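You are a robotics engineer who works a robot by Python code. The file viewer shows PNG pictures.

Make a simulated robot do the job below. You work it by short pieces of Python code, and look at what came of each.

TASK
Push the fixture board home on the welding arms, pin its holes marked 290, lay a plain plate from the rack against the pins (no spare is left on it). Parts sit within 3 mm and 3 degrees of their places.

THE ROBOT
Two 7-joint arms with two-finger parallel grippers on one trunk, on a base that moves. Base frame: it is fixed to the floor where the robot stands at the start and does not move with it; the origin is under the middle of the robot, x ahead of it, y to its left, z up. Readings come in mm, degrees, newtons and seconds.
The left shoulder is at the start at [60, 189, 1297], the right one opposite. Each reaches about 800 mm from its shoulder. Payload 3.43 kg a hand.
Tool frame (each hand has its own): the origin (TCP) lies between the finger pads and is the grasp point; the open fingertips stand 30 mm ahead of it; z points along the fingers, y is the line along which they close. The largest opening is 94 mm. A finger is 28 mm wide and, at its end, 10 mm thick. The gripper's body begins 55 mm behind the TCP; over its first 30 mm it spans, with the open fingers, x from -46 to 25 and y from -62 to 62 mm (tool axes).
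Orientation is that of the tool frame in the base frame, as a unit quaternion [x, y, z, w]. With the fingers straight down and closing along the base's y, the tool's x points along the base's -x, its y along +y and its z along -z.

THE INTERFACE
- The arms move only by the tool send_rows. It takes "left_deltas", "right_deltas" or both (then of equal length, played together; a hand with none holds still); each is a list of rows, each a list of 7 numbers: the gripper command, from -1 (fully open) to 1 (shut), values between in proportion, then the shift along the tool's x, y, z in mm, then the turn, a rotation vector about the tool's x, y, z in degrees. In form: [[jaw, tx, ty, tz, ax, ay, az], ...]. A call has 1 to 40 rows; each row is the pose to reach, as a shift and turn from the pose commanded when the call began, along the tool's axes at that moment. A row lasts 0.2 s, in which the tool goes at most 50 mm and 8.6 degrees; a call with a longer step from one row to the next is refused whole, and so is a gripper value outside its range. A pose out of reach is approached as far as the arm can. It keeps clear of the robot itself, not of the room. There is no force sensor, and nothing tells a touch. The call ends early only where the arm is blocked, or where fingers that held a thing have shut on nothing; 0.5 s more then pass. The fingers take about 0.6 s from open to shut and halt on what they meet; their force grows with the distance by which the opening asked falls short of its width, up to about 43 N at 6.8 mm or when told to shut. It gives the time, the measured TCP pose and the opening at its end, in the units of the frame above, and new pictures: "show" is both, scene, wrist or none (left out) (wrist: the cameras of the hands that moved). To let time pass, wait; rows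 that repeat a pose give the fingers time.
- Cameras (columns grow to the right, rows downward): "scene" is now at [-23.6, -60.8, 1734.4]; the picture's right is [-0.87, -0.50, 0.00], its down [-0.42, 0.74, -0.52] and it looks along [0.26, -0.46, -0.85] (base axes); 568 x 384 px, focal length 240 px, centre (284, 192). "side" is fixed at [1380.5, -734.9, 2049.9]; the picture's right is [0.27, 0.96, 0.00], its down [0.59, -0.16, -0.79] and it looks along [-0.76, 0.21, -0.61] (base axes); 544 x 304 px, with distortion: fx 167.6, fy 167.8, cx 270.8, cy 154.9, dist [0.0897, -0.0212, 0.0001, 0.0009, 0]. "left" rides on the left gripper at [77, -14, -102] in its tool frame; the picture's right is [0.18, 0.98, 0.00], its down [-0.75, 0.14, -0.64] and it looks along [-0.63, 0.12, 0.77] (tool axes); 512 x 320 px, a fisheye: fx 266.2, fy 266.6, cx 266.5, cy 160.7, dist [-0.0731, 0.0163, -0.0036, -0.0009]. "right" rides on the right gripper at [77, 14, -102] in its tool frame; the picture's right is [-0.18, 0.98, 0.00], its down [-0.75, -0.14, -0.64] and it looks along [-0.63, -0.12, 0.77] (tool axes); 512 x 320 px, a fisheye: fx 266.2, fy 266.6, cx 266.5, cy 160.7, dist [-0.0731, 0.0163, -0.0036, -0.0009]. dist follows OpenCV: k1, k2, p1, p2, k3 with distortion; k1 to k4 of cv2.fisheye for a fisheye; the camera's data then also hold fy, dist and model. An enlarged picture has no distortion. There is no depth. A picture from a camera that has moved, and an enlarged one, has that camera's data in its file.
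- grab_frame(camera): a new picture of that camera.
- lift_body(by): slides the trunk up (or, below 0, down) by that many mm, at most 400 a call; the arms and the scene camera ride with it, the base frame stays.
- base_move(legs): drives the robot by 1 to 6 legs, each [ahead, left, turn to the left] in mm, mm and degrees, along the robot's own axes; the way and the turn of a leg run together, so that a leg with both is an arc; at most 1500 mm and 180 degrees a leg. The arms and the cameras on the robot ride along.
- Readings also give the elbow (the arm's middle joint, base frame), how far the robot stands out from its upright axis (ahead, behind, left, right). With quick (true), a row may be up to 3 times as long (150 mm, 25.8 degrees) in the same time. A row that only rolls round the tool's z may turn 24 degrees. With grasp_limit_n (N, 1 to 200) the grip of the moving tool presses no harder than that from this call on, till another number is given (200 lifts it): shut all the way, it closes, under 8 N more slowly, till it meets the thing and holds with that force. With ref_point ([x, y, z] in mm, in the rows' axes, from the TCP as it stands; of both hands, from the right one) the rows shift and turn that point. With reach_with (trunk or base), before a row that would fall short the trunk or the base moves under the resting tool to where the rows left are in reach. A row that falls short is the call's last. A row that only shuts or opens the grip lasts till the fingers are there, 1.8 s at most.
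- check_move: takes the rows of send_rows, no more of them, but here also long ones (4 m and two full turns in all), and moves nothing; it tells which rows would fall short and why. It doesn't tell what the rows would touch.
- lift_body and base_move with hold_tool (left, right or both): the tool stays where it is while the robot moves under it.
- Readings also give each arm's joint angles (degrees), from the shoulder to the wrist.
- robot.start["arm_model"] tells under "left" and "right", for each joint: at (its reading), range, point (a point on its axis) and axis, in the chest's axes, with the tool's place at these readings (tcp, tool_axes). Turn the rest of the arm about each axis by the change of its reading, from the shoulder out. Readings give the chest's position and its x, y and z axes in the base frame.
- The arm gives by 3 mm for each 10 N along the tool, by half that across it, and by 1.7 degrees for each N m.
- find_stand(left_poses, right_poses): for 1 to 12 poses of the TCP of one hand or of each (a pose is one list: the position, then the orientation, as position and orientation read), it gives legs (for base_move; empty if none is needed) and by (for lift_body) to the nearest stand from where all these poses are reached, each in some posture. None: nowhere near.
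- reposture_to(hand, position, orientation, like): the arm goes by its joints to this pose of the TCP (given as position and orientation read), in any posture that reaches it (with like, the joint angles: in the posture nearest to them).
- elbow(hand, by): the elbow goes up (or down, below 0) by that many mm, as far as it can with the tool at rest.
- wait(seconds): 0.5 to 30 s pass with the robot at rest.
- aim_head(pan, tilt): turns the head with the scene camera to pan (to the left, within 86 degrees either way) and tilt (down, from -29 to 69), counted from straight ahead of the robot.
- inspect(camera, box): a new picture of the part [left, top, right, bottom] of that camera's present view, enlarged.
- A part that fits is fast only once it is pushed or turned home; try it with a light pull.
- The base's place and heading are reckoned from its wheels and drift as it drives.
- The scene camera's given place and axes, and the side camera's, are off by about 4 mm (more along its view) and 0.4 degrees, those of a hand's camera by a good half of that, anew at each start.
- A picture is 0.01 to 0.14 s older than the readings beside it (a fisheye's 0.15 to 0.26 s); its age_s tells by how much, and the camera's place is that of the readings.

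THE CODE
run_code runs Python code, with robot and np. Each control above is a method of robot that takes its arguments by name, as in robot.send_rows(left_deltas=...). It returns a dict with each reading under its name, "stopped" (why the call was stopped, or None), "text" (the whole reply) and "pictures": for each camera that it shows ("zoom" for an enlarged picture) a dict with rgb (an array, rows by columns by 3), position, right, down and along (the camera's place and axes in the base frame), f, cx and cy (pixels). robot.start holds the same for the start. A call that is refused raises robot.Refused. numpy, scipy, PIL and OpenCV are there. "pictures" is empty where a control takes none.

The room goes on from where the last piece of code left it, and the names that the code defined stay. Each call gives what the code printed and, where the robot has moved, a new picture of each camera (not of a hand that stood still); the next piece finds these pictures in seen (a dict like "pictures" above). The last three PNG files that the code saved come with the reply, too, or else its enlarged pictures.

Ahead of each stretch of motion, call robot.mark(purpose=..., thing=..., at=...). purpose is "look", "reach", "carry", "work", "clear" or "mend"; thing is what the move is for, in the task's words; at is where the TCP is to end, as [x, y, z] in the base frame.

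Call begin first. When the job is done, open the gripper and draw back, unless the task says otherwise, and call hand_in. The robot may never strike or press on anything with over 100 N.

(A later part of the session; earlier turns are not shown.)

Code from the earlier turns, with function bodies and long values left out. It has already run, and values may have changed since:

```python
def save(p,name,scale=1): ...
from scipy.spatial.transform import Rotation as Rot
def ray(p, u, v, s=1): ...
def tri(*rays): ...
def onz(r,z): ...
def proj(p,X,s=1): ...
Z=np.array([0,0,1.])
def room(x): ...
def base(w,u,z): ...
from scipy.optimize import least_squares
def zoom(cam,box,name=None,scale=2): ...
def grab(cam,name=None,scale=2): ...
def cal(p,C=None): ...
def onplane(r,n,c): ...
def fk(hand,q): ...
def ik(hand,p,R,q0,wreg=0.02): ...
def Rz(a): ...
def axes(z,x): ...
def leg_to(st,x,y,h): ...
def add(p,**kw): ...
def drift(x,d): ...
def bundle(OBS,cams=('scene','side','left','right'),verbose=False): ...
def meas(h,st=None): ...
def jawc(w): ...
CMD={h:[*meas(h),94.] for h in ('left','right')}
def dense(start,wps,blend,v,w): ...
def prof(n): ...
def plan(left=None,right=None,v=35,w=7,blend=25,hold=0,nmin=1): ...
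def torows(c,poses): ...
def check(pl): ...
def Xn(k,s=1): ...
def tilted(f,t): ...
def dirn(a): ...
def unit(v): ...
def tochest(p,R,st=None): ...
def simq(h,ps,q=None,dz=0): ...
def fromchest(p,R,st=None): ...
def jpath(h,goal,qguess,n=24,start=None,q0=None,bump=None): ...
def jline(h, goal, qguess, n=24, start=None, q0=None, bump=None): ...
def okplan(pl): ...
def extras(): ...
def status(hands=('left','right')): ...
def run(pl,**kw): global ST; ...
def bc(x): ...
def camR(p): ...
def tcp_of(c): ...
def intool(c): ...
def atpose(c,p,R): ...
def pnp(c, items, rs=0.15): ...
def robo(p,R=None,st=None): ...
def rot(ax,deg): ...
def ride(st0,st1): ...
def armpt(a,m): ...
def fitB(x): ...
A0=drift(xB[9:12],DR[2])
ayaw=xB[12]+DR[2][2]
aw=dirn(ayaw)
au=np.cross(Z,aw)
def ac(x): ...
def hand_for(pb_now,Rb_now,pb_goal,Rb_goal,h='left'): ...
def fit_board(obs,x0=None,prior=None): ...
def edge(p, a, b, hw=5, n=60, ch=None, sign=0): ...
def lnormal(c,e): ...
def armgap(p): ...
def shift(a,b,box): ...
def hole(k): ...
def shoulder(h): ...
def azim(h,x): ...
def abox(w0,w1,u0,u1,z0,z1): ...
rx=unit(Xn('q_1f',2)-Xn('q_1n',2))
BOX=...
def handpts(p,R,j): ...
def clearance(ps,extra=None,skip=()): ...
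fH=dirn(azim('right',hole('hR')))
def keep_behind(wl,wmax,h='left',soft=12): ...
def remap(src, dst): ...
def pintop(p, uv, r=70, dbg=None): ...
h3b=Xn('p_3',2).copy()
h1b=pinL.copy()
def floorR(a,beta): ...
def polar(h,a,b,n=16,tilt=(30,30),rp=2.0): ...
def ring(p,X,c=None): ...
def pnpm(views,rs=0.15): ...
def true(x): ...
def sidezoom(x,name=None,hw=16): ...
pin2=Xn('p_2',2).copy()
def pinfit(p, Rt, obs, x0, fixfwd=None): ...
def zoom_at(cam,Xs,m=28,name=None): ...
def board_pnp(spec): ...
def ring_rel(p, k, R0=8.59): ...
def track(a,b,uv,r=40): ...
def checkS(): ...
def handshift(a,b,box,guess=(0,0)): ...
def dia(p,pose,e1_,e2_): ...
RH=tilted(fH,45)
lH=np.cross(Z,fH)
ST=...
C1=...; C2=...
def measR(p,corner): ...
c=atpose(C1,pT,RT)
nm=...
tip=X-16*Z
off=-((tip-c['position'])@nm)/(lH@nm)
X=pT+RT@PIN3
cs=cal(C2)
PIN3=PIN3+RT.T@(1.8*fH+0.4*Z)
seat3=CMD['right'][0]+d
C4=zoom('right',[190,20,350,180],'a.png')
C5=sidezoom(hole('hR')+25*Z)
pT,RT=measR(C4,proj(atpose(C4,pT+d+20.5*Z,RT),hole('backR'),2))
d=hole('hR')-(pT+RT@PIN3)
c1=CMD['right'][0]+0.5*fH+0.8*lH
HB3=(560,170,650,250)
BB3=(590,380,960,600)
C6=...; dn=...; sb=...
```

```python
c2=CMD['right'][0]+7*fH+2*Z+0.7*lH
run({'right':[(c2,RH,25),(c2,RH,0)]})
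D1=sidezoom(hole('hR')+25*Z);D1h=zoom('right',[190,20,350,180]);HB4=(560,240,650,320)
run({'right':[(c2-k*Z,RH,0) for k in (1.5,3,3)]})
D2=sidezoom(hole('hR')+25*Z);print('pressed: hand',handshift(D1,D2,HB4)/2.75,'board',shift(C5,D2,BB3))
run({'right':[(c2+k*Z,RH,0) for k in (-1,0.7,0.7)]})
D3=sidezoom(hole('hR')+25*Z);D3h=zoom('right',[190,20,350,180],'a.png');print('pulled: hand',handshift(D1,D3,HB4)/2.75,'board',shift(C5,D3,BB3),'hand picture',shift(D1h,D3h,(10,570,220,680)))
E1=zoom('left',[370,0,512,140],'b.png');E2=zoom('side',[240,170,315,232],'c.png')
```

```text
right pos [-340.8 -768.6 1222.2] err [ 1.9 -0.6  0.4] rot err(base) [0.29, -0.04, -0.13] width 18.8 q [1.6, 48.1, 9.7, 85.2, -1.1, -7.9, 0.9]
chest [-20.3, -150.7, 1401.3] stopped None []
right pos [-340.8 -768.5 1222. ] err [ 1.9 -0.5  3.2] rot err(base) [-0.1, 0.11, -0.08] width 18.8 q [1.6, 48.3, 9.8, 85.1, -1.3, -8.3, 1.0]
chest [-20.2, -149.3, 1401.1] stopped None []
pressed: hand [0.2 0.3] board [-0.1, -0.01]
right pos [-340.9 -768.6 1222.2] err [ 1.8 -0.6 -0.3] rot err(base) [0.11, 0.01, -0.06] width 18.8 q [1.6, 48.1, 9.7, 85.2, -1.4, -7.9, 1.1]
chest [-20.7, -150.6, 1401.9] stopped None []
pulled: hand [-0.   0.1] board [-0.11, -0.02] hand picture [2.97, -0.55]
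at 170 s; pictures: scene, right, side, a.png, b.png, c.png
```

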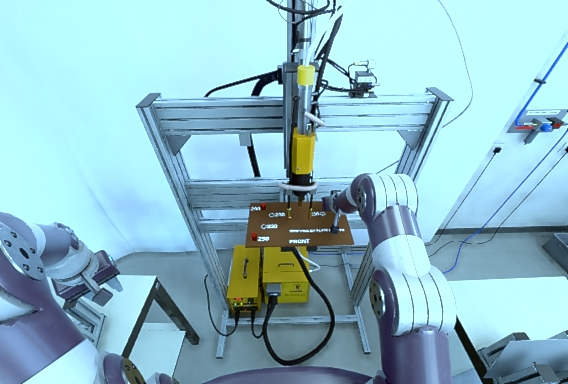

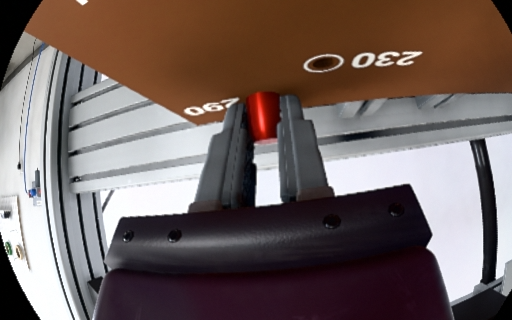

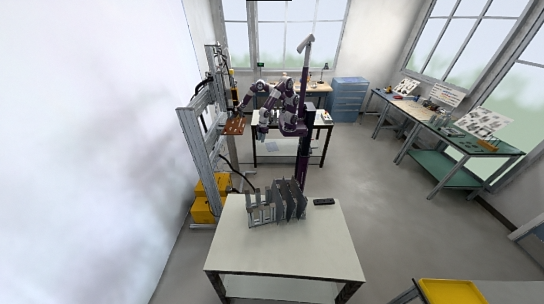

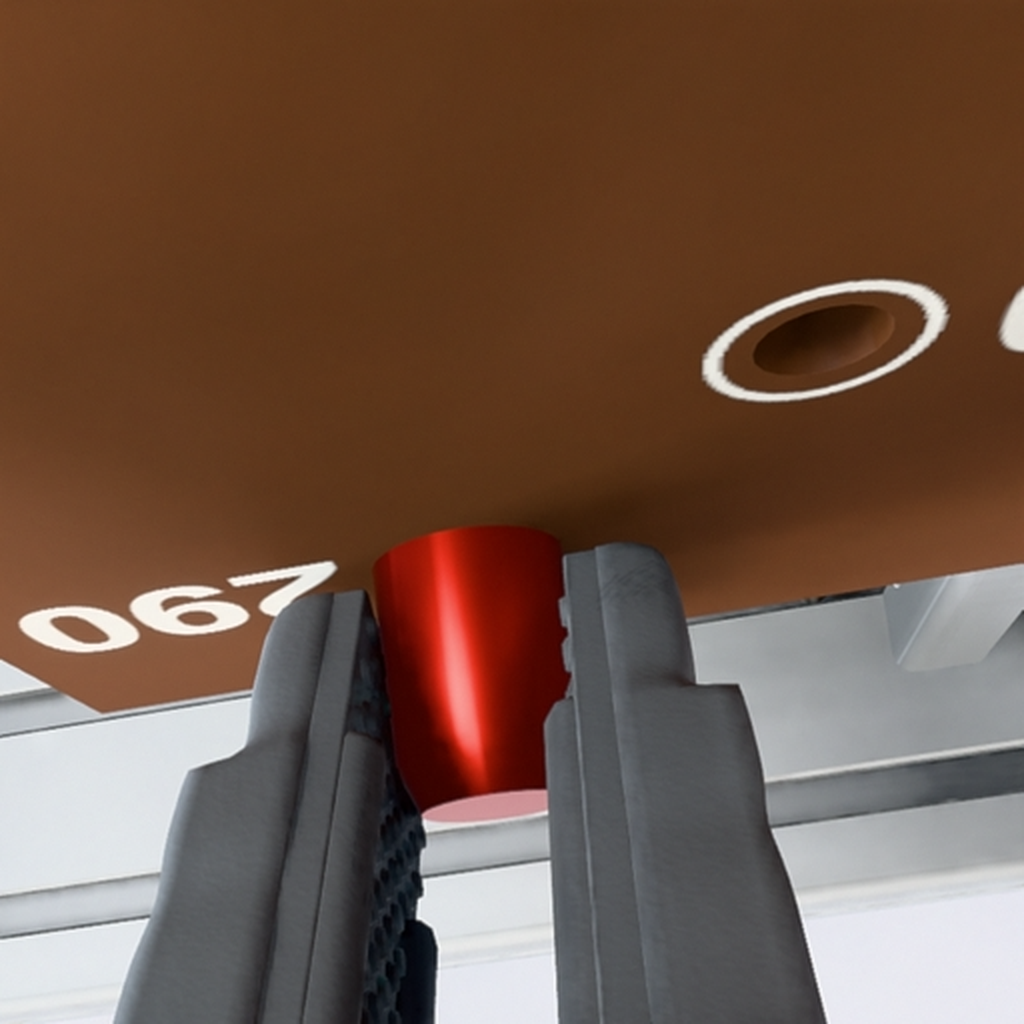

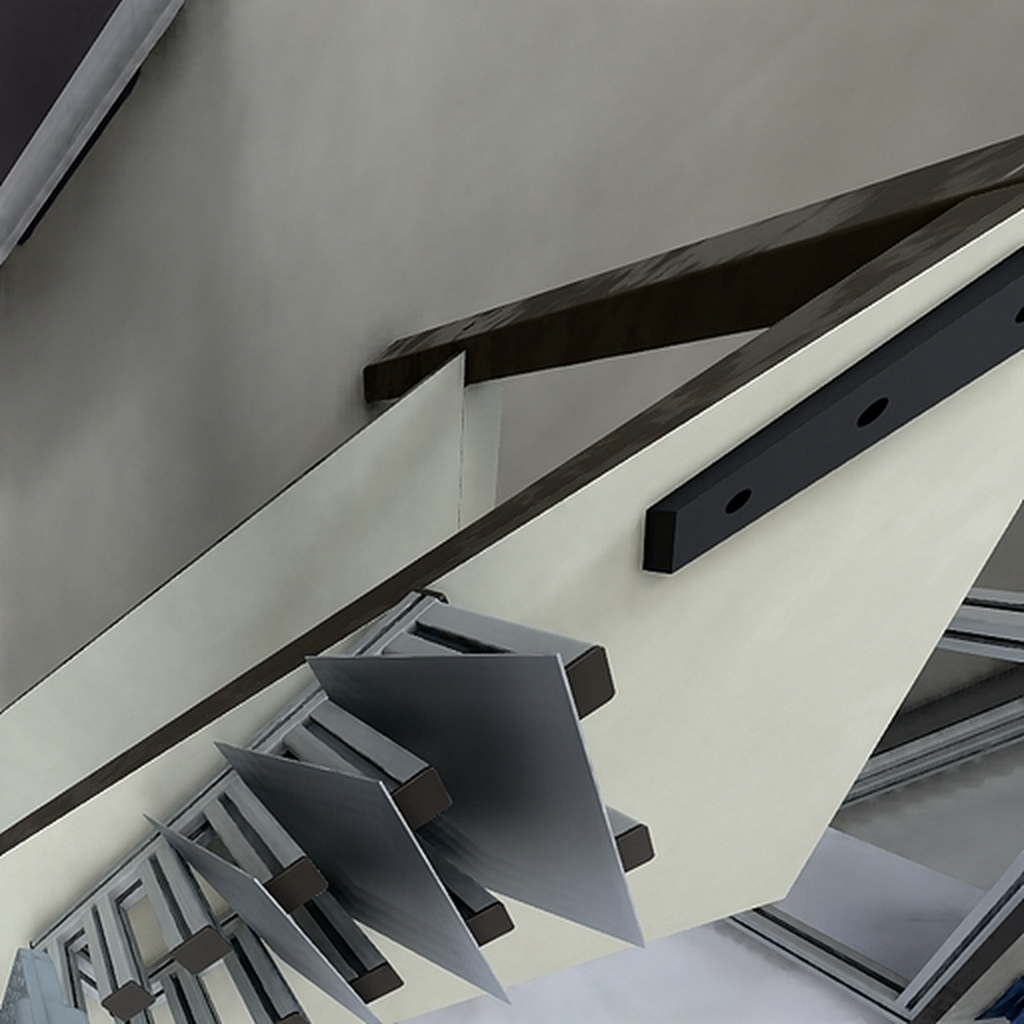

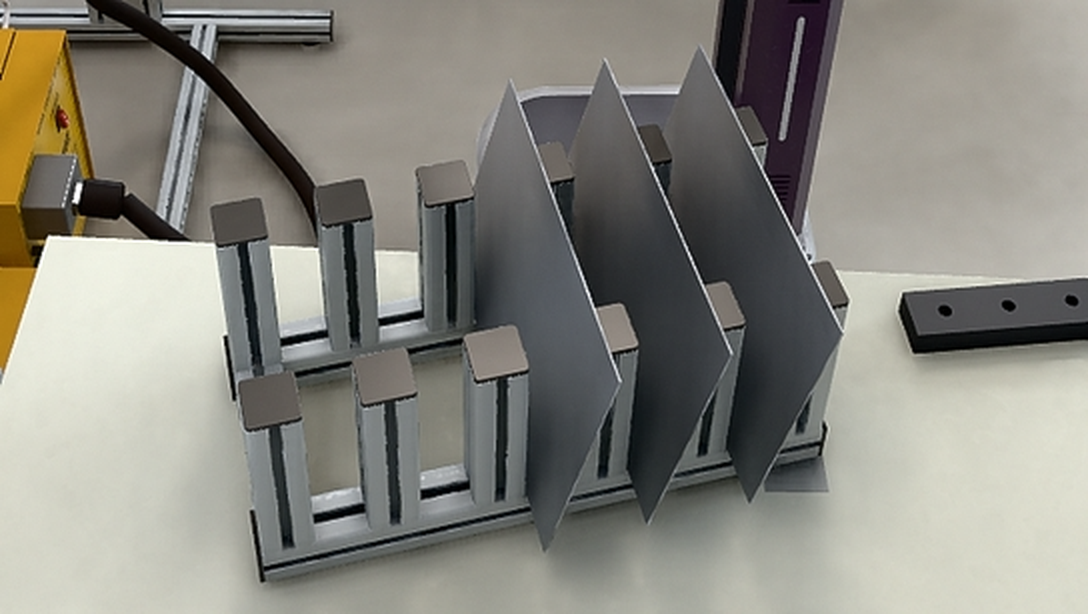

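```python
pT,RT=pnp(E1,[(Xn('q_1n',2),(559,654)),(Xn('q_1f',2),(646,947)),(Xn('r_1n',2),(305,657)),(Xn('q_2n',2),(381,782)),(Xn('q_2f',2),(512,1004)),(Xn('r_2n',2),(214,742)),(Xn('q_3n',2),(255,879)),(Xn('r_3n',2),(144,813))])
print('actual - commanded',pT-CMD['left'][0])
Tc=(Xn('q_1n',2)+Xn('q_1f',2))/2;dnP=Xn('r_1n',2)-Xn('q_1n',2);dnP=unit(dnP-rx*(dnP@rx))
RG=axes(dnP,-rx);gPl=Tc-3*dnP+0.6*RG[:,1]
sh=shoulder('left');print('lean',np.degrees(np.arccos(-dnP[2])),tochest(gPl,RG)[0])
print(ik('left',*tochest(gPl,RG),[95,40,5,90,0,40,0]),ik('left',*tochest(gPl-50*dnP,RG),[95,40,5,90,0,40,0]))
PLT=np.array([(x,0,z) for x in np.linspace(-145,145,13) for z in np.linspace(3,203,9)])
for k in ('hL','hR','hS'): BOX['pin'+k]=(hole(k)+13*Z,np.array([aw,au,Z]).T,np.array([10,10,13]))
def plateR(yaw,t):
    f=dirn(ayaw+yaw);t=np.radians(t);return axes(np.sin(t)*f-np.cos(t)*Z,np.cross(f,Z))
def pol(az,r,z): return np.r_[(sh+r*dirn(ayaw+az))[:2],z]
def acp(w,u,z): return A0+w*aw+u*au+z*Z
upd=unit(Z-dnP)
def carry_wps(g):
    return [(g+25*upd,RG,0),(g+170*upd-60*rx,RG,0),(g+235*upd-100*rx,RG,0),(pol(62,385,1320),plateR(18,14),0),(pol(33,345,1308),plateR(24,16),0),(pol(25,385,1288),plateR(25,45),0),(pol(22,440,1255),plateR(18,75),0),(acp(-45,375,52),plateR(6,90.7),0),(acp(-50,250,50),plateR(0,90.7),0),(acp(-84,-9,50),plateR(0,90.7),0)]
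stR=(c2+40*Z-30*fH,RH,40);prk=(*robo((380,-400,-110),tilted(dirn(-30),35)),60)
pl=plan(left=[(pol(75,470,1230),plateR(20,13),30),(gPl-48*dnP,RG,30)],v=42,w=7.5,blend=40)
print(simq('left',pl['left'])[::3]);clearance(pl['left']);okplan(pl)
sv=list(CMD['left']);CMD['left']=[gPl,RG,0];pl2=plan(left=carry_wps(gPl),v=34,w=6,blend=18);CMD['left']=sv
qq=simq('left',pl2['left'],simq('left',pl['left'])[-1][:7]);print(len(qq));print(qq[::3]);clearance(pl2['left'][9:],extra=PLT)
okplan({'left':pl['left'][::2]+[(gPl,RG,0)]+pl2['left']})
```

```text
pnp res [-1.  -0.4  0.2 -0.3 -0.  -0.   0.5 -0.1  0.5  0.5  0.2  0.1  0.7 -0.1 -0.8  0.8] [ 1.6 -0.3 -2.  -0.  -0.   0. ]
actual - commanded [ 1.9 -3.6 -3.9]
lean 13.532555917033985 [  17.5  709.6 -322.5]
(array([ 99.8,  71.6,   3.5,  63.9,  20.4,  42.1, -11.9]), np.float64(0.008203026998557522)) (array([101.1,  64.6,   3.2,  68.2,  19.3,  45.1, -11.7]), np.float64(0.00696226116757425))
[[ 42.5  -3.5  24.3 114.2   0.7  34.9  -0.5   0. ]
 [ 54.    2.4  25.6 110.    6.7  32.7  -1.    0. ]
 [ 66.4  13.1  25.7 100.8  13.5  32.9   2.1   0. ]
 [ 75.7  26.4  23.   88.5  17.4  36.2  11.1   0. ]
 [ 87.8  39.7  21.6  77.   20.1  39.    3.6   0. ]
 [ 98.5  54.   18.3  63.8  19.5  44.2  -8.5   0. ]]
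{'rack': (12, 17)}
18 rows; every row is in reach
48
[[ 99.9  64.8  16.4  55.4  19.6  44.2 -10.9   0. ]
 [100.8  49.8  19.1  67.4  19.4  44.7 -11.5   0. ]
 [101.9  32.3  19.6  80.6  18.2  48.6 -10.9   0. ]
 [ 98.9  17.   19.9  93.   17.8  50.2  -6.6   0. ]
 [ 84.8  10.   21.7 101.3  18.9  43.6   7.    0. ]
 [ 68.7   8.   21.6 104.1  17.6  38.9  25.    0. ]
 [ 52.6   1.5  23.3 113.3  16.1  30.3  44.    0. ]
 [ 33.5  -1.   23.9 118.8   8.8  21.1  71.6   0. ]
 [ 27.6  -0.5  26.7 127.  -15.   -8.8 101.4   0.1]
 [ 23.9   2.8  38.2 125.3  -2.6 -39.2  91.2   0. ]
 [ 24.1  13.2  49.5 115.   -6.3 -67.9  90.5   0. ]
 [ 22.6  26.8  56.4 100.3 -13.6 -88.7  89.5   0. ]
 [  9.6  31.5  59.8  96.2  -8.  -98.1  88.9   0. ]
 [-12.5  31.1  60.8  97.   11.5 -99.4  91.7   0. ]
 [-35.3  33.   58.   93.2  34.2 -94.2  92.3   0. ]
 [-50.6  37.9  52.2  85.5  49.5 -87.9  86.6   0. ]]
{'board': (26, 31), 'arms': (51, 30), 'legs': (13, 33), 'gun': (90, 34), 'beam': (89, 25), 'postL': (66, 25), 'rack': (38, 0), 'pinhL': (18, 30), 'pinhR': (20, 36), 'pinhS': (15, 31)}
58 rows; left hand would fall short: row 24, 26, 27, 28, 29, 30, 31, 32, 33, 34, 35, 36, 37, 38, 39, 40 (row 24: joint 2 at its end (1 is at the shoulder); short by 3.0 mm and 1.0 degrees; another posture of the arm reaches the last pose; with reach_with the robot looks for a place from which the rows are in reach)
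at 170 s; pictures: scene, side
```

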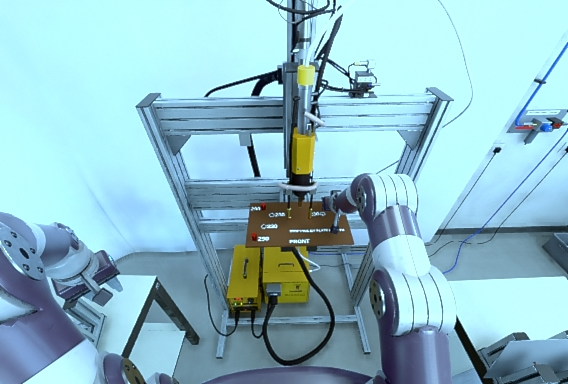

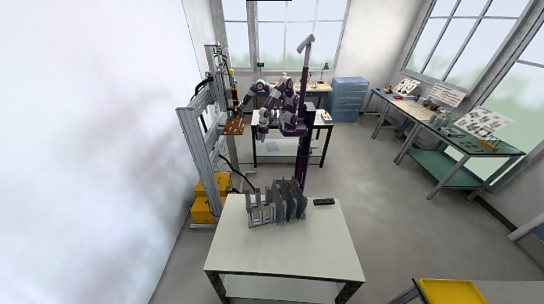

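```python
def carry_wps(g):
    return [(g+25*upd,RG,0),(g+170*upd-60*rx,RG,0),(g+235*upd-100*rx,RG,0),(pol(62,385,1320),plateR(18,12),0),(pol(28,350,1310),plateR(28,10),0),(pol(26,365,1300),plateR(26,25),0),(pol(25,395,1283),plateR(25,52),0),(pol(22,440,1255),plateR(18,75),0),(acp(-45,375,52),plateR(6,90.7),0),(acp(-50,250,50),plateR(0,90.7),0),(acp(-84,-9,50),plateR(0,90.7),0)]
sv=list(CMD['left']);CMD['left']=[gPl,RG,0];pl2=plan(left=carry_wps(gPl),v=34,w=6,blend=18);CMD['left']=sv
good=okplan({'left':pl['left'][::4]+[(gPl,RG,0)]+pl2['left']})
if good:
    robot.mark(purpose='clear',thing='first pin',at=list(stR[0]))
    run({'right':[(c2,RH,0),(c2,RH,36)]})
    offP=pT-CMD['left'][0]
    pl=plan(left=[(pol(75,470,1230),plateR(20,13),30),(gPl-offP*[.5,.5,.7]-48*dnP,RG,30)],right=[stR,(stR[0]-110*fH-50*lH+15*Z,tilted(dirn(ayaw-6),43),48),prk],v=42,w=7.5,blend=22,hold=1)
    clearance(pl['right'][1:]);print([np.round([(p-c2)@fH,(p-c2)@lH,(p-c2)[2]],1) for p,_,_ in pl['right'][:4]])
    if ST['right_gripper_width']>33 and okplan(pl):
        robot.mark(purpose='reach',thing='plain plate in the rack',at=list(gPl))
        run(pl,grasp_limit_n=200)
        F1=grab('left','a.png');F2=zoom('scene',[225,175,375,265],'b.png');F3=sidezoom(Tc,'c.png',hw=35)
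```

```text
56 rows; every row is in reach
right pos [-341.3 -769.1 1222.3] err [ 1.4 -1.1  0.5] rot err(base) [0.3, 0.03, 0.01] width 35.6 q [1.6, 48.1, 9.7, 85.1, -1.2, -7.7, 0.9]
chest [-20.9, -150.9, 1402.0] stopped None []
{'board': (16, 0), 'arms': (42, 0), 'legs': (34, 0), 'gun': (24, 0), 'beam': (114, 0), 'pinhR': (8, 0)}
[array([-3.7,  0. ,  5. ]), array([-11.2,   0. ,  15. ]), array([-23. ,  -0.5,  29.5]), array([-43.7,  -6.4,  41.4])]
19 rows; every row is in reach
left pos [ 670.4 -283.2 1127. ] err [-2.4 -2.  -1.4] rot err(base) [-0.15, 0.12, 0.01] width 29.6 q [101.0, 57.7, 17.8, 59.4, 19.1, 46.4, -11.0]
right pos [-480.4 -452.8 1291.2] err [ 1.8  0.1 -0.7] rot err(base) [0.01, 0.0, -0.11] width 60.6 q [34.6, 8.1, 16.5, 130.2, -15.6, -10.1, 11.6]
chest [-18.7, -148.6, 1402.3] stopped None []
at 175 s; pictures: scene, right, left, side, a.png, b.png, c.png
```

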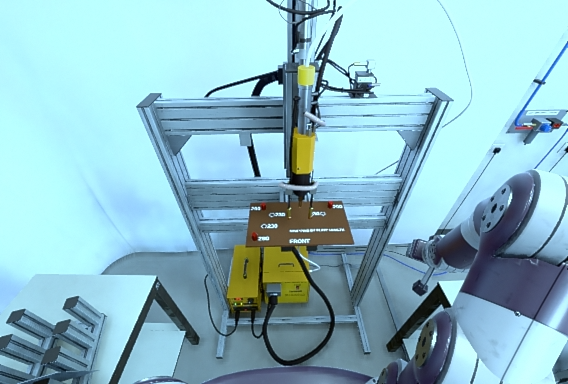

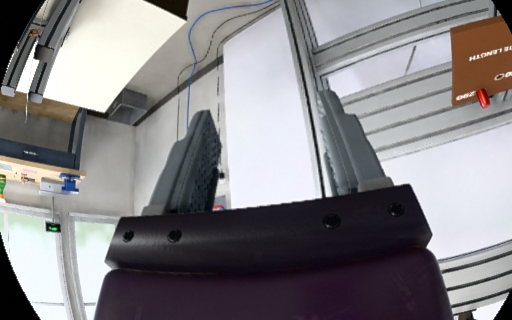

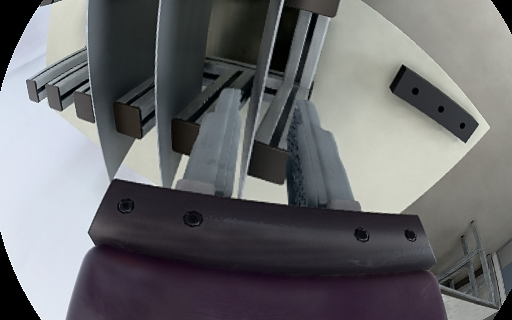

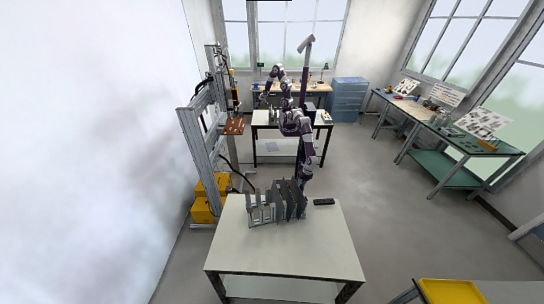

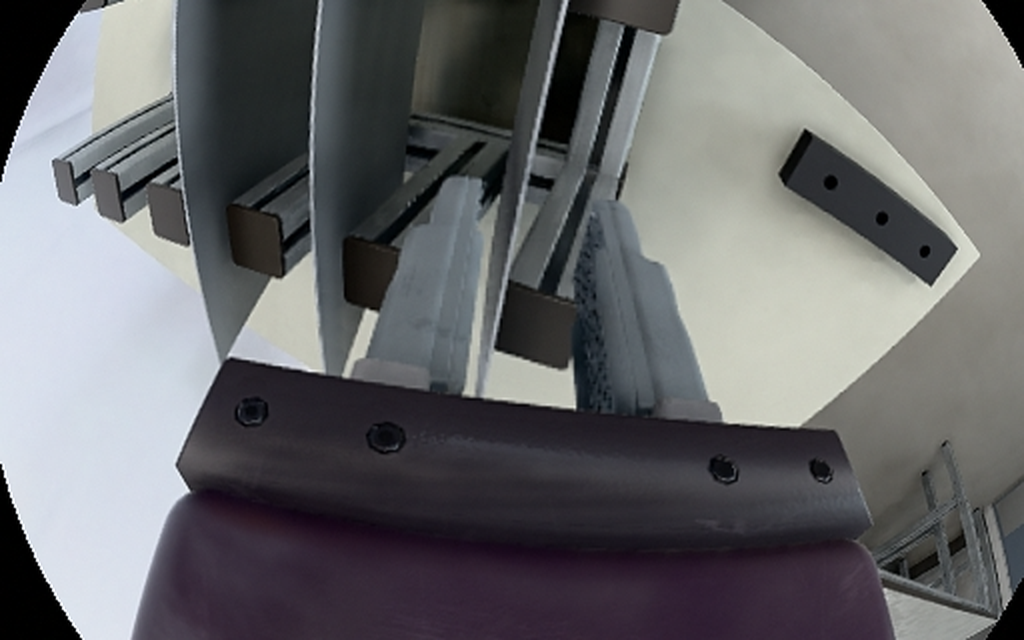

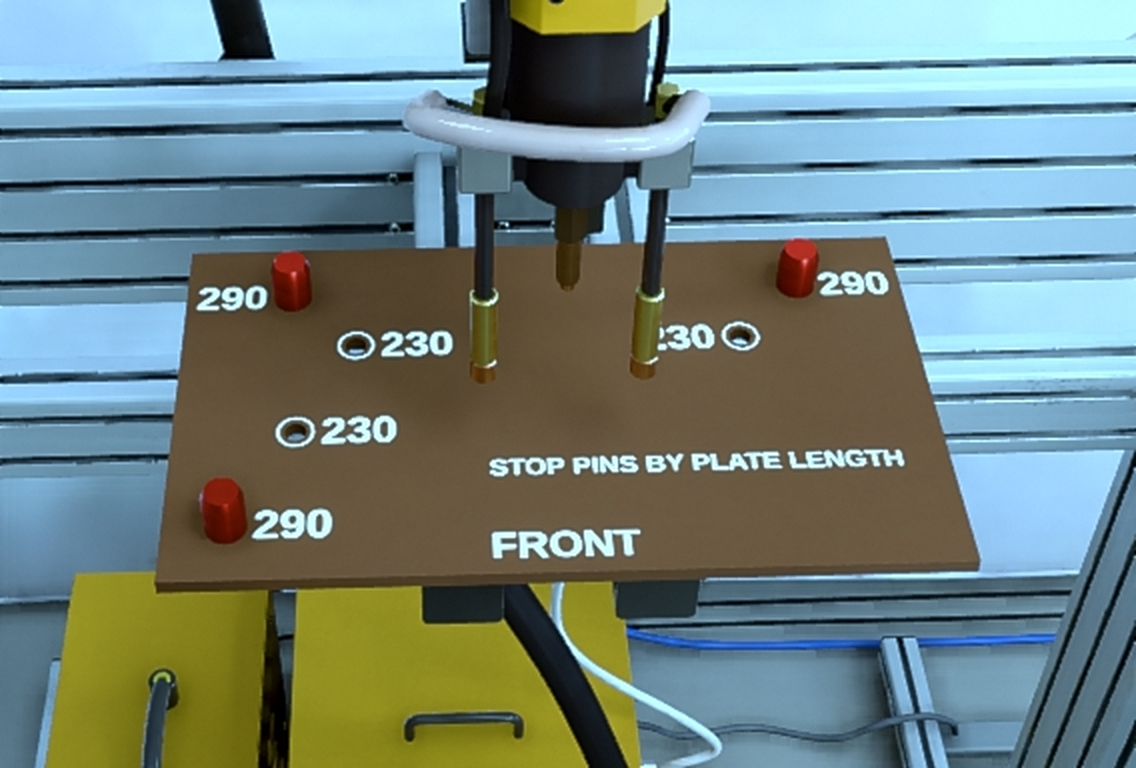

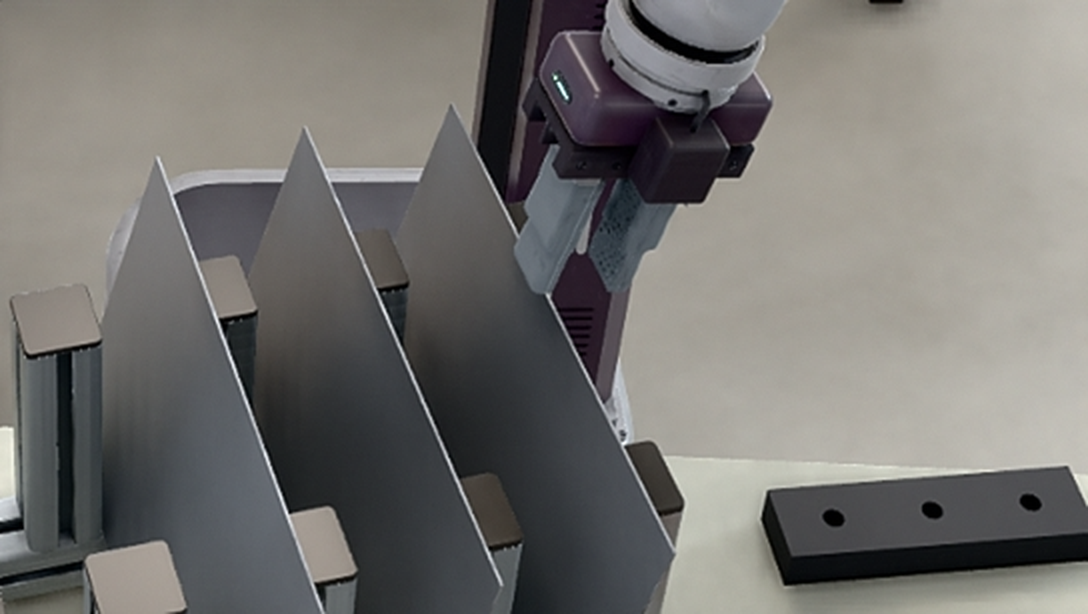

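```python
G1=zoom('left',[130,0,330,200],'a.png');G2=zoom('left',[385,55,495,150],'b.png')
c=cal(G1)
for k in '12':
    a,b=Xn('q_%sn'%k,2),Xn('q_%sf'%k,2);print(k,[proj(c,a+t*(b-a),2) for t in (.33,.5,.9)])
print([proj(cal(G2),x,2) for x in (h1b,pin2,h3b,Xn('t_corner',2))])
```

```text
1 [array([778. , 308.1]), array([712.5, 632.6]), array([ 624. , 1070.2])]
2 [array([226.6, 148.5]), array([260.1, 493.8]), array([305.8, 965.2])]
[array([195.5, 565.7]), array([356. , 639.1]), array([515.9, 711.9]), array([797.2, 702.1])]
at 175 s; pictures: a.png, b.png
```

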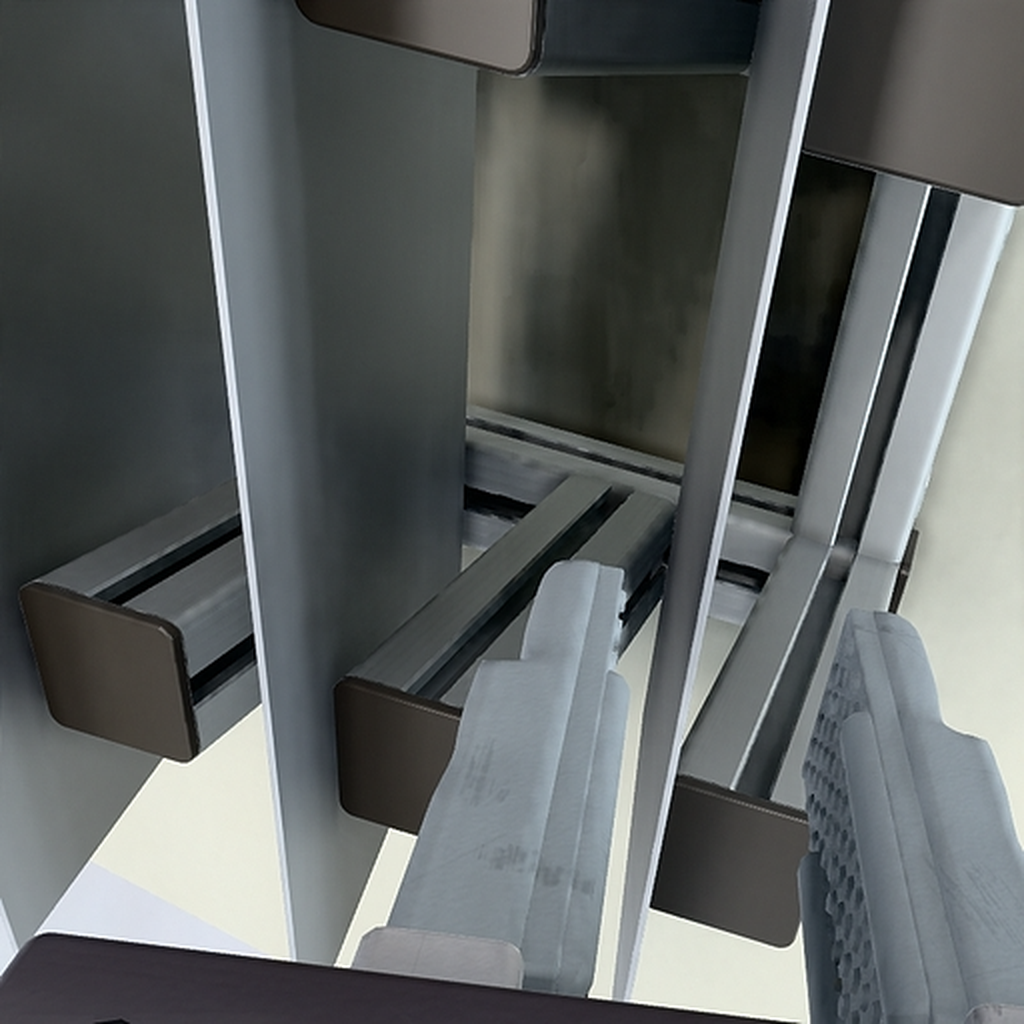

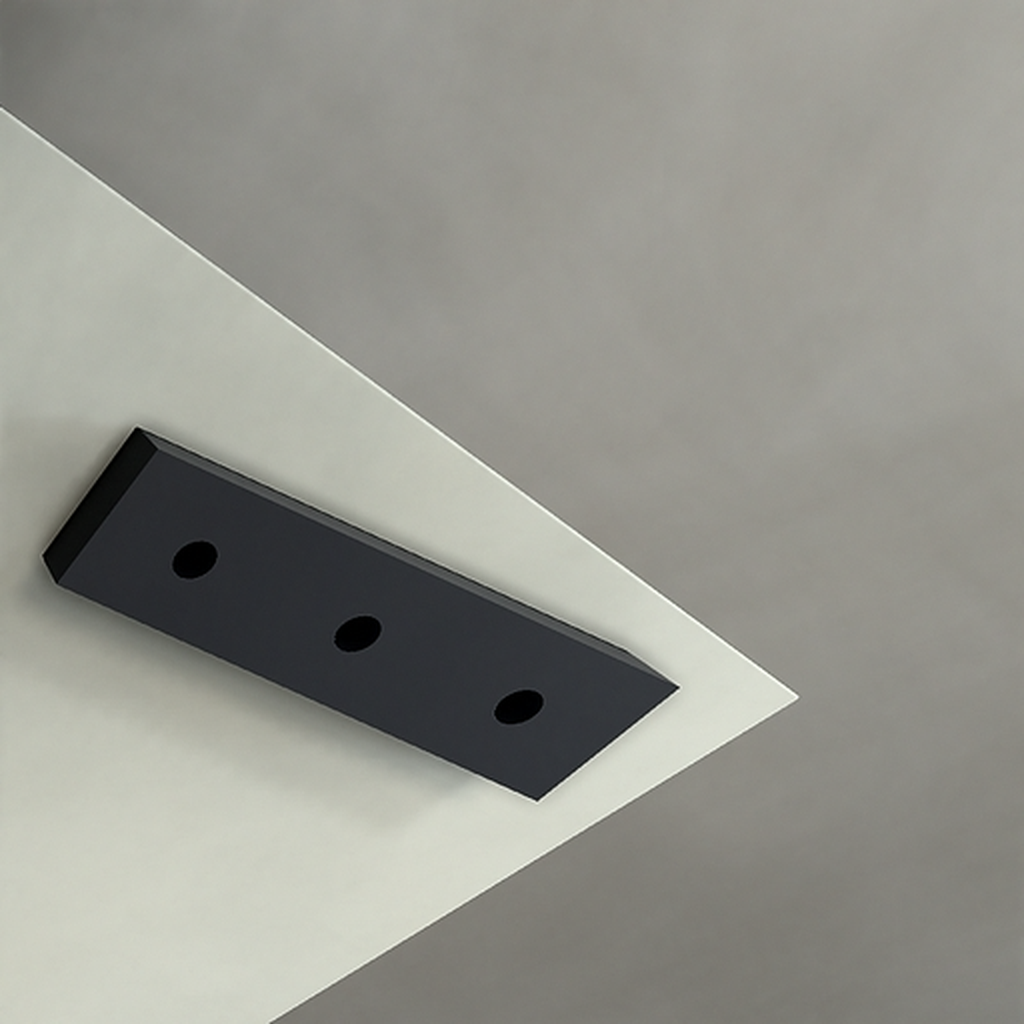

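```python
p0,R0=tcp_of(G1)
lines={'1':[(822,4),(742,420),(629,995)],'2':[(192,4),(237,450),(294,955)]}
def f(x):
    Rr=Rot.from_rotvec(np.radians(x[3:])).as_matrix()@R0;c=atpose(G1,p0+x[:3],Rr);res=[]
    for k,uvs in lines.items():
        a,b=Xn('q_%sn'%k,2),Xn('q_%sf'%k,2);A_,B_=proj(c,a+.3*(b-a),2),proj(c,b,2);d=unit(B_-A_)
        res+=[(d[0]*(uv[1]-A_[1])-d[1]*(uv[0]-A_[0]))/1.5 for uv in uvs]
    c=atpose(G2,p0+x[:3],Rr)
    for X,uv in ((h1b,(195,560)),(pin2,(358.5,634)),(h3b,(519.5,707)),(Xn('t_corner',2),(799,697))): res+=list((proj(c,X,2)-uv)/4)
    return np.r_[res,x[3:]/.15]
s=least_squares(f,np.zeros(6));print(np.round(s.fun,1),np.round(s.x,2).tolist())
pT=p0+s.x[:3];corr=gPl-pT;print('to go (tool axes)',RG.T@corr)
assert np.abs((RG.T@corr)[:2]).max()<6 and 42<(RG.T@corr)[2]<54
gC=CMD['left'][0]+corr
pl=plan(left=[(gC-30*dnP,RG,24),(gC,RG,20)],v=12,blend=5)
pl['left']+=[(gC,RG,0)]*2
if okplan(pl):
    run(pl)
    G3=zoom('left',[170,0,350,180],'a.png');G4=sidezoom(Tc,'b.png',hw=35)
```

```text
[ 0.1 -0.4  0.4 -0.5  1.2 -0.7  0.1 -0.1 -0.4 -0.  -0.4  0.1  0.5  0.1  0.2 -0.   0.2] [2.03, 1.78, -1.94, 0.03, -0.01, 0.03]
to go (tool axes) [-2.3 -2.6 46.1]
7 rows; every row is in reach
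left pos [ 673.2 -296.7 1082.7] err [-2.6 -2.3 -1.5] rot err(base) [-0.26, 0.0, 0.02] width 1.3 q [99.6, 64.7, 17.5, 54.7, 20.1, 44.0, -11.0]
chest [-18.7, -148.1, 1402.3] stopped None []
at 177 s; pictures: scene, left, side, a.png, b.png
```

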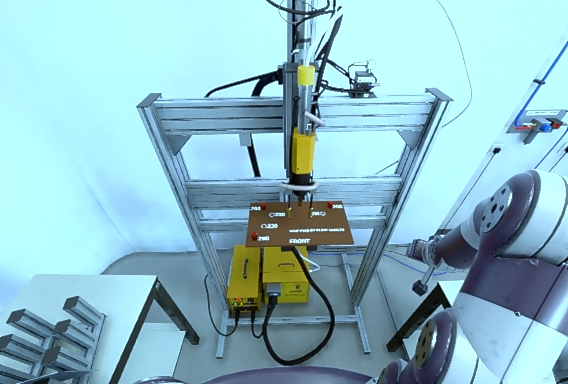

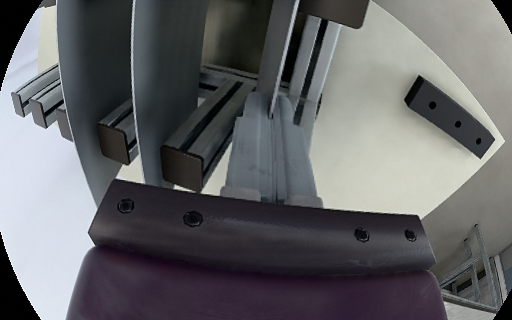

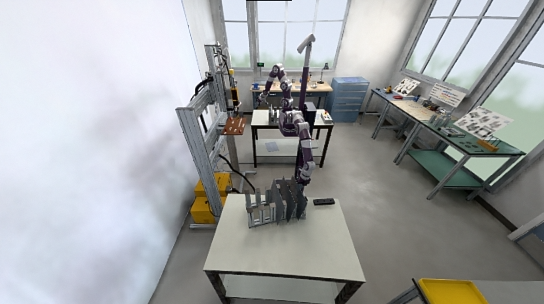

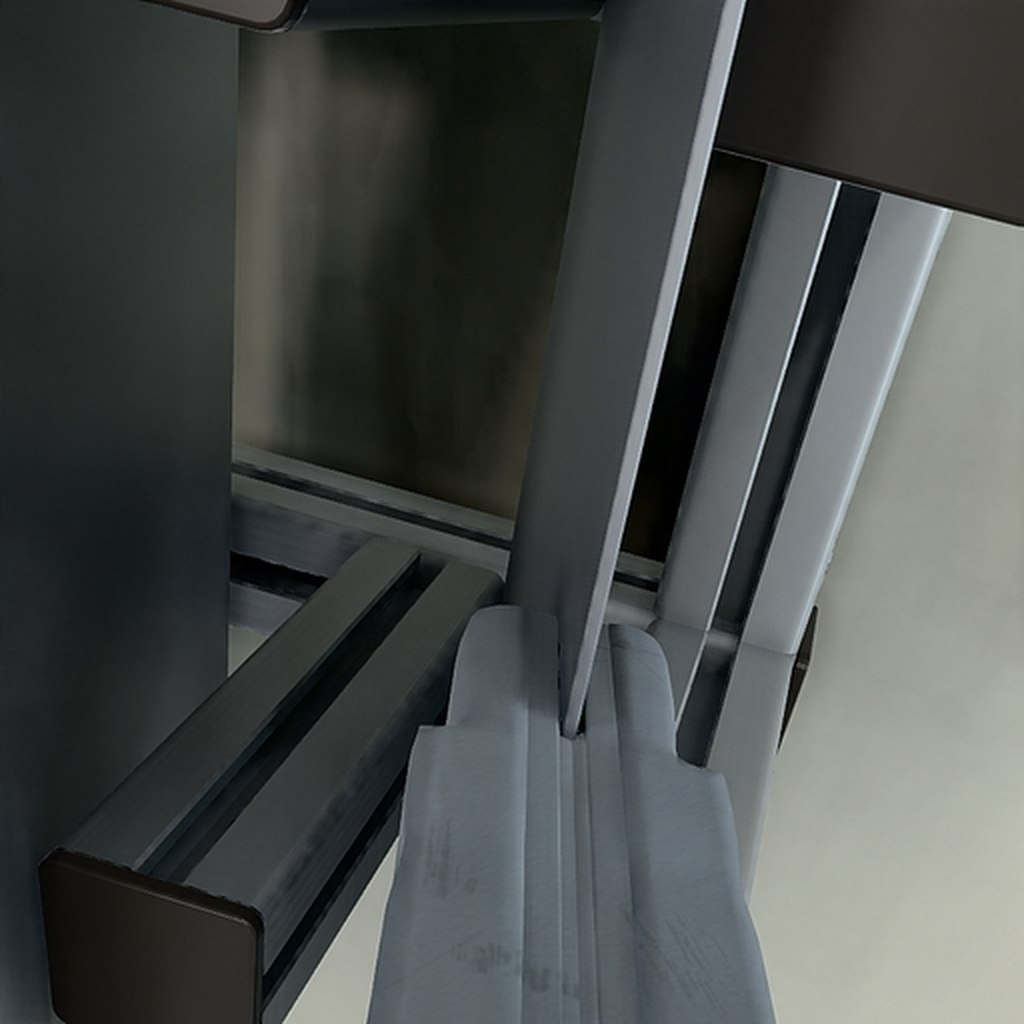

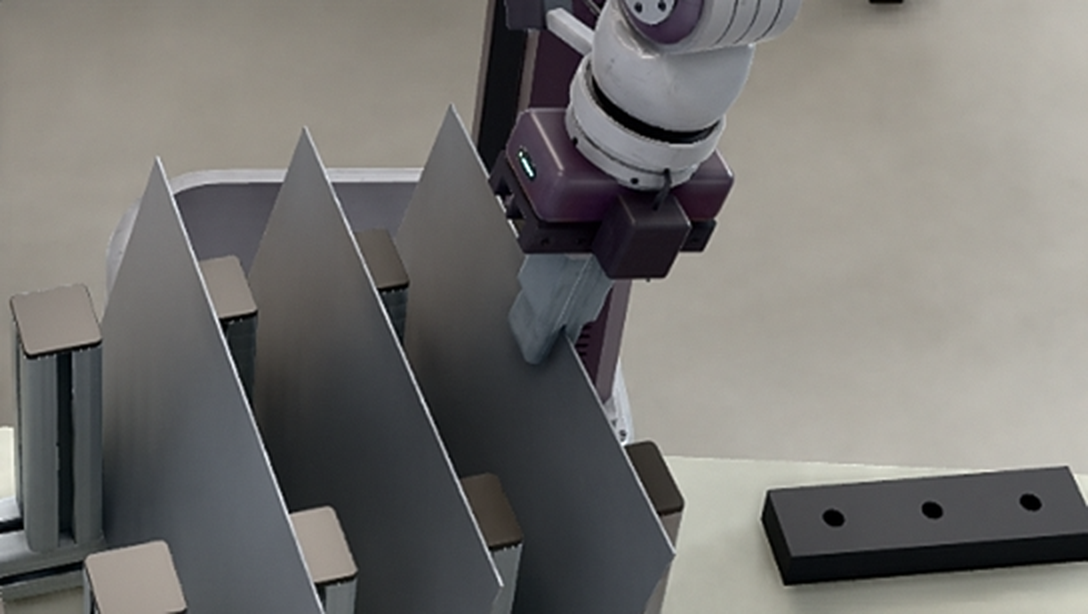

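```python
print(status())
w=carry_wps(gC)
for p in w:
    print(np.round(ac(p[0]),1), np.round(p[1][:,2],2), p[2])
print(np.round(ac(gC),1), CMD['left'])
```

```text
left pos [ 673.2 -296.7 1082.7] err [-2.6 -2.3 -1.5] rot err(base) [-0.26, 0.0, 0.02] width 1.3 q [99.6, 64.7, 17.5, 54.7, 20.1, 44.0, -11.0]
right pos [-480.1 -452.4 1291.3] err [ 2.1  0.5 -0.6] rot err(base) [0.01, 0.0, -0.11] width 60.6 q [34.6, 8.1, 16.5, 130.2, -15.6, -10.1, 11.6]
chest [-18.7, -148.1, 1402.3] stopped None []
None
[-543.   772.9  -69.1] [ 0.  -0.2 -1. ] 0
[-544.6  710.5   74.9] [ 0.  -0.2 -1. ] 0
[-542.1  669.8  139.5] [ 0.  -0.2 -1. ] 0
[-307.5  592.9  141.9] [ 0.  -0.2 -1. ] 0
[-179.2  417.3  131.9] [ 0.1 -0.2 -1. ] 0
[-160.2  413.   121.9] [ 0.1 -0.4 -0.9] 0
[-130.3  419.9  104.9] [ 0.2 -0.8 -0.6] 0
[-80.3 417.8  76.9] [ 0.1 -1.  -0.3] 0
[-45. 375.  52.] [-0.1 -1.   0. ] 0
[-50. 250.  50.] [-0.2 -1.   0. ] 0
[-84.  -9.  50.] [-0.2 -1.   0. ] 0
[-540.2  773.6  -93.9] [array([ 675.8, -294.4, 1084.2]), array([[-1. , -0.1,  0. ],
       [-0.1,  1. , -0.2],
       [ 0. , -0.2, -1. ]]), 0]
at 177 s; pictures: none, as the robot has not moved
```

```python
a=grab('left','c_left.png');b=grab('scene','c_scene.png');c=grab('side','c_side.png')
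```

```text
at 177 s; pictures: c_left.png, c_scene.png, c_side.png
```

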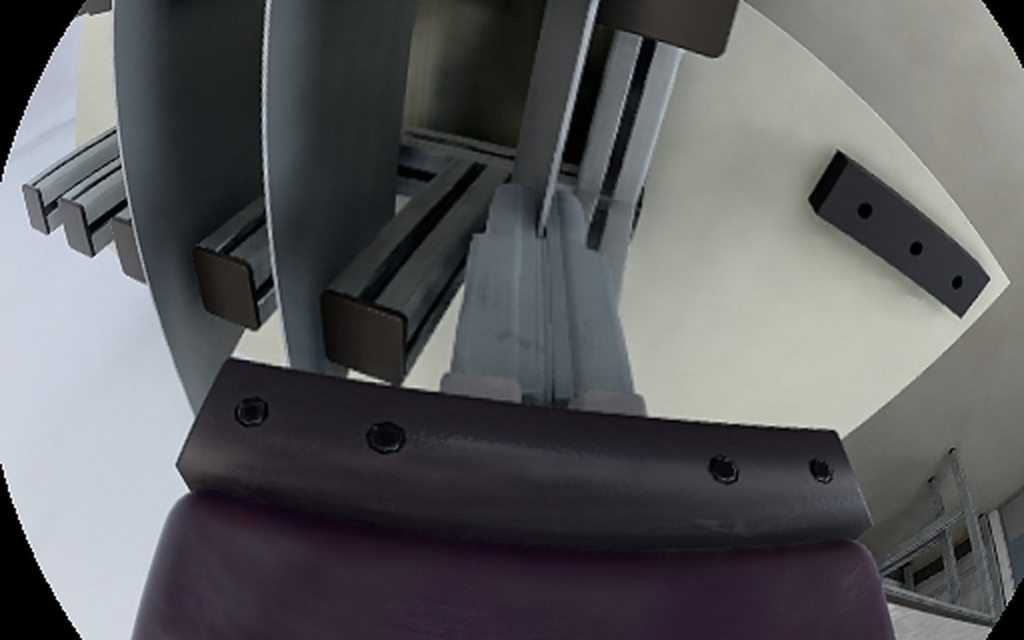

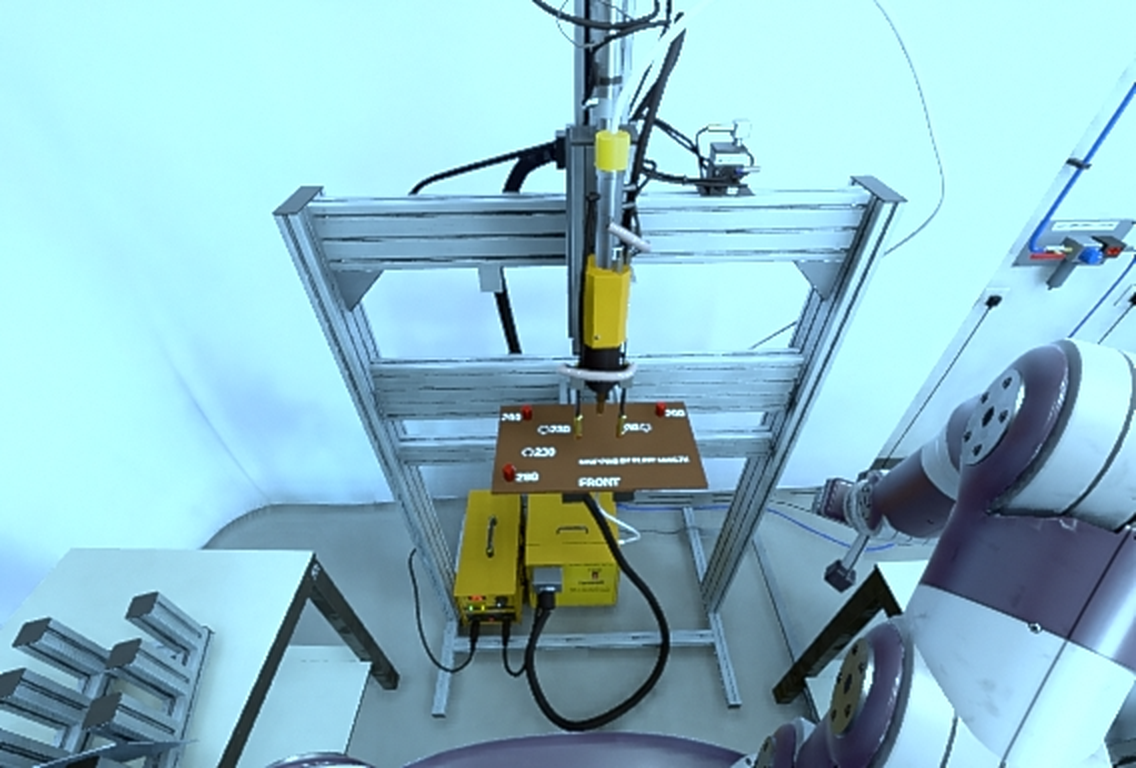

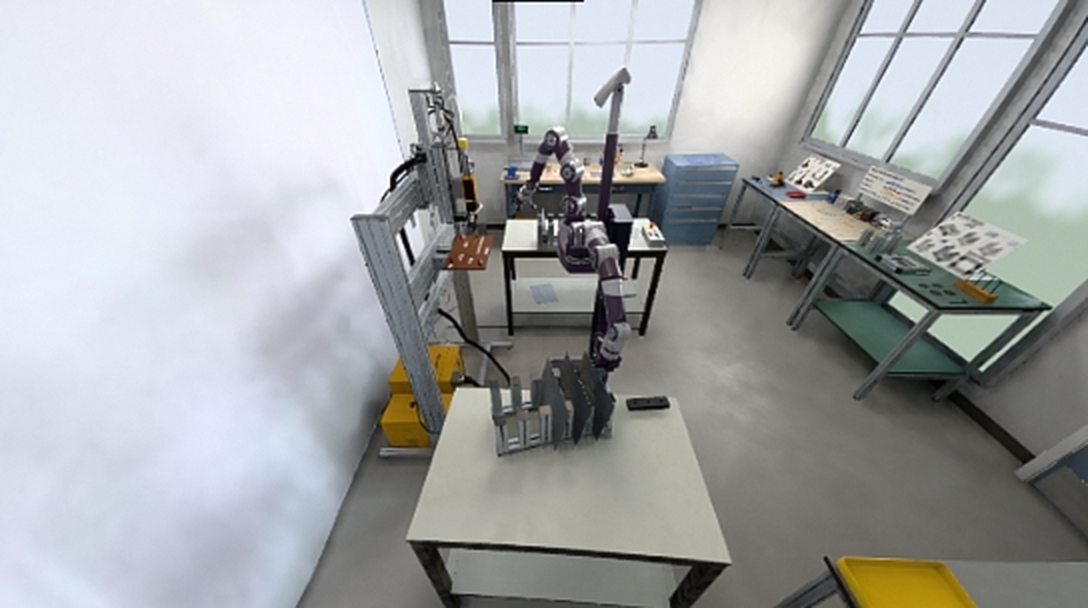

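```python
a=zoom('left',[245,50,335,125],'c_l1.png');b=zoom('left',[90,30,200,110],'c_l2.png');c=zoom('side',[262,170,318,228],'c_s1.png')
```

```text
at 177 s; pictures: c_l1.png, c_l2.png, c_s1.png
```

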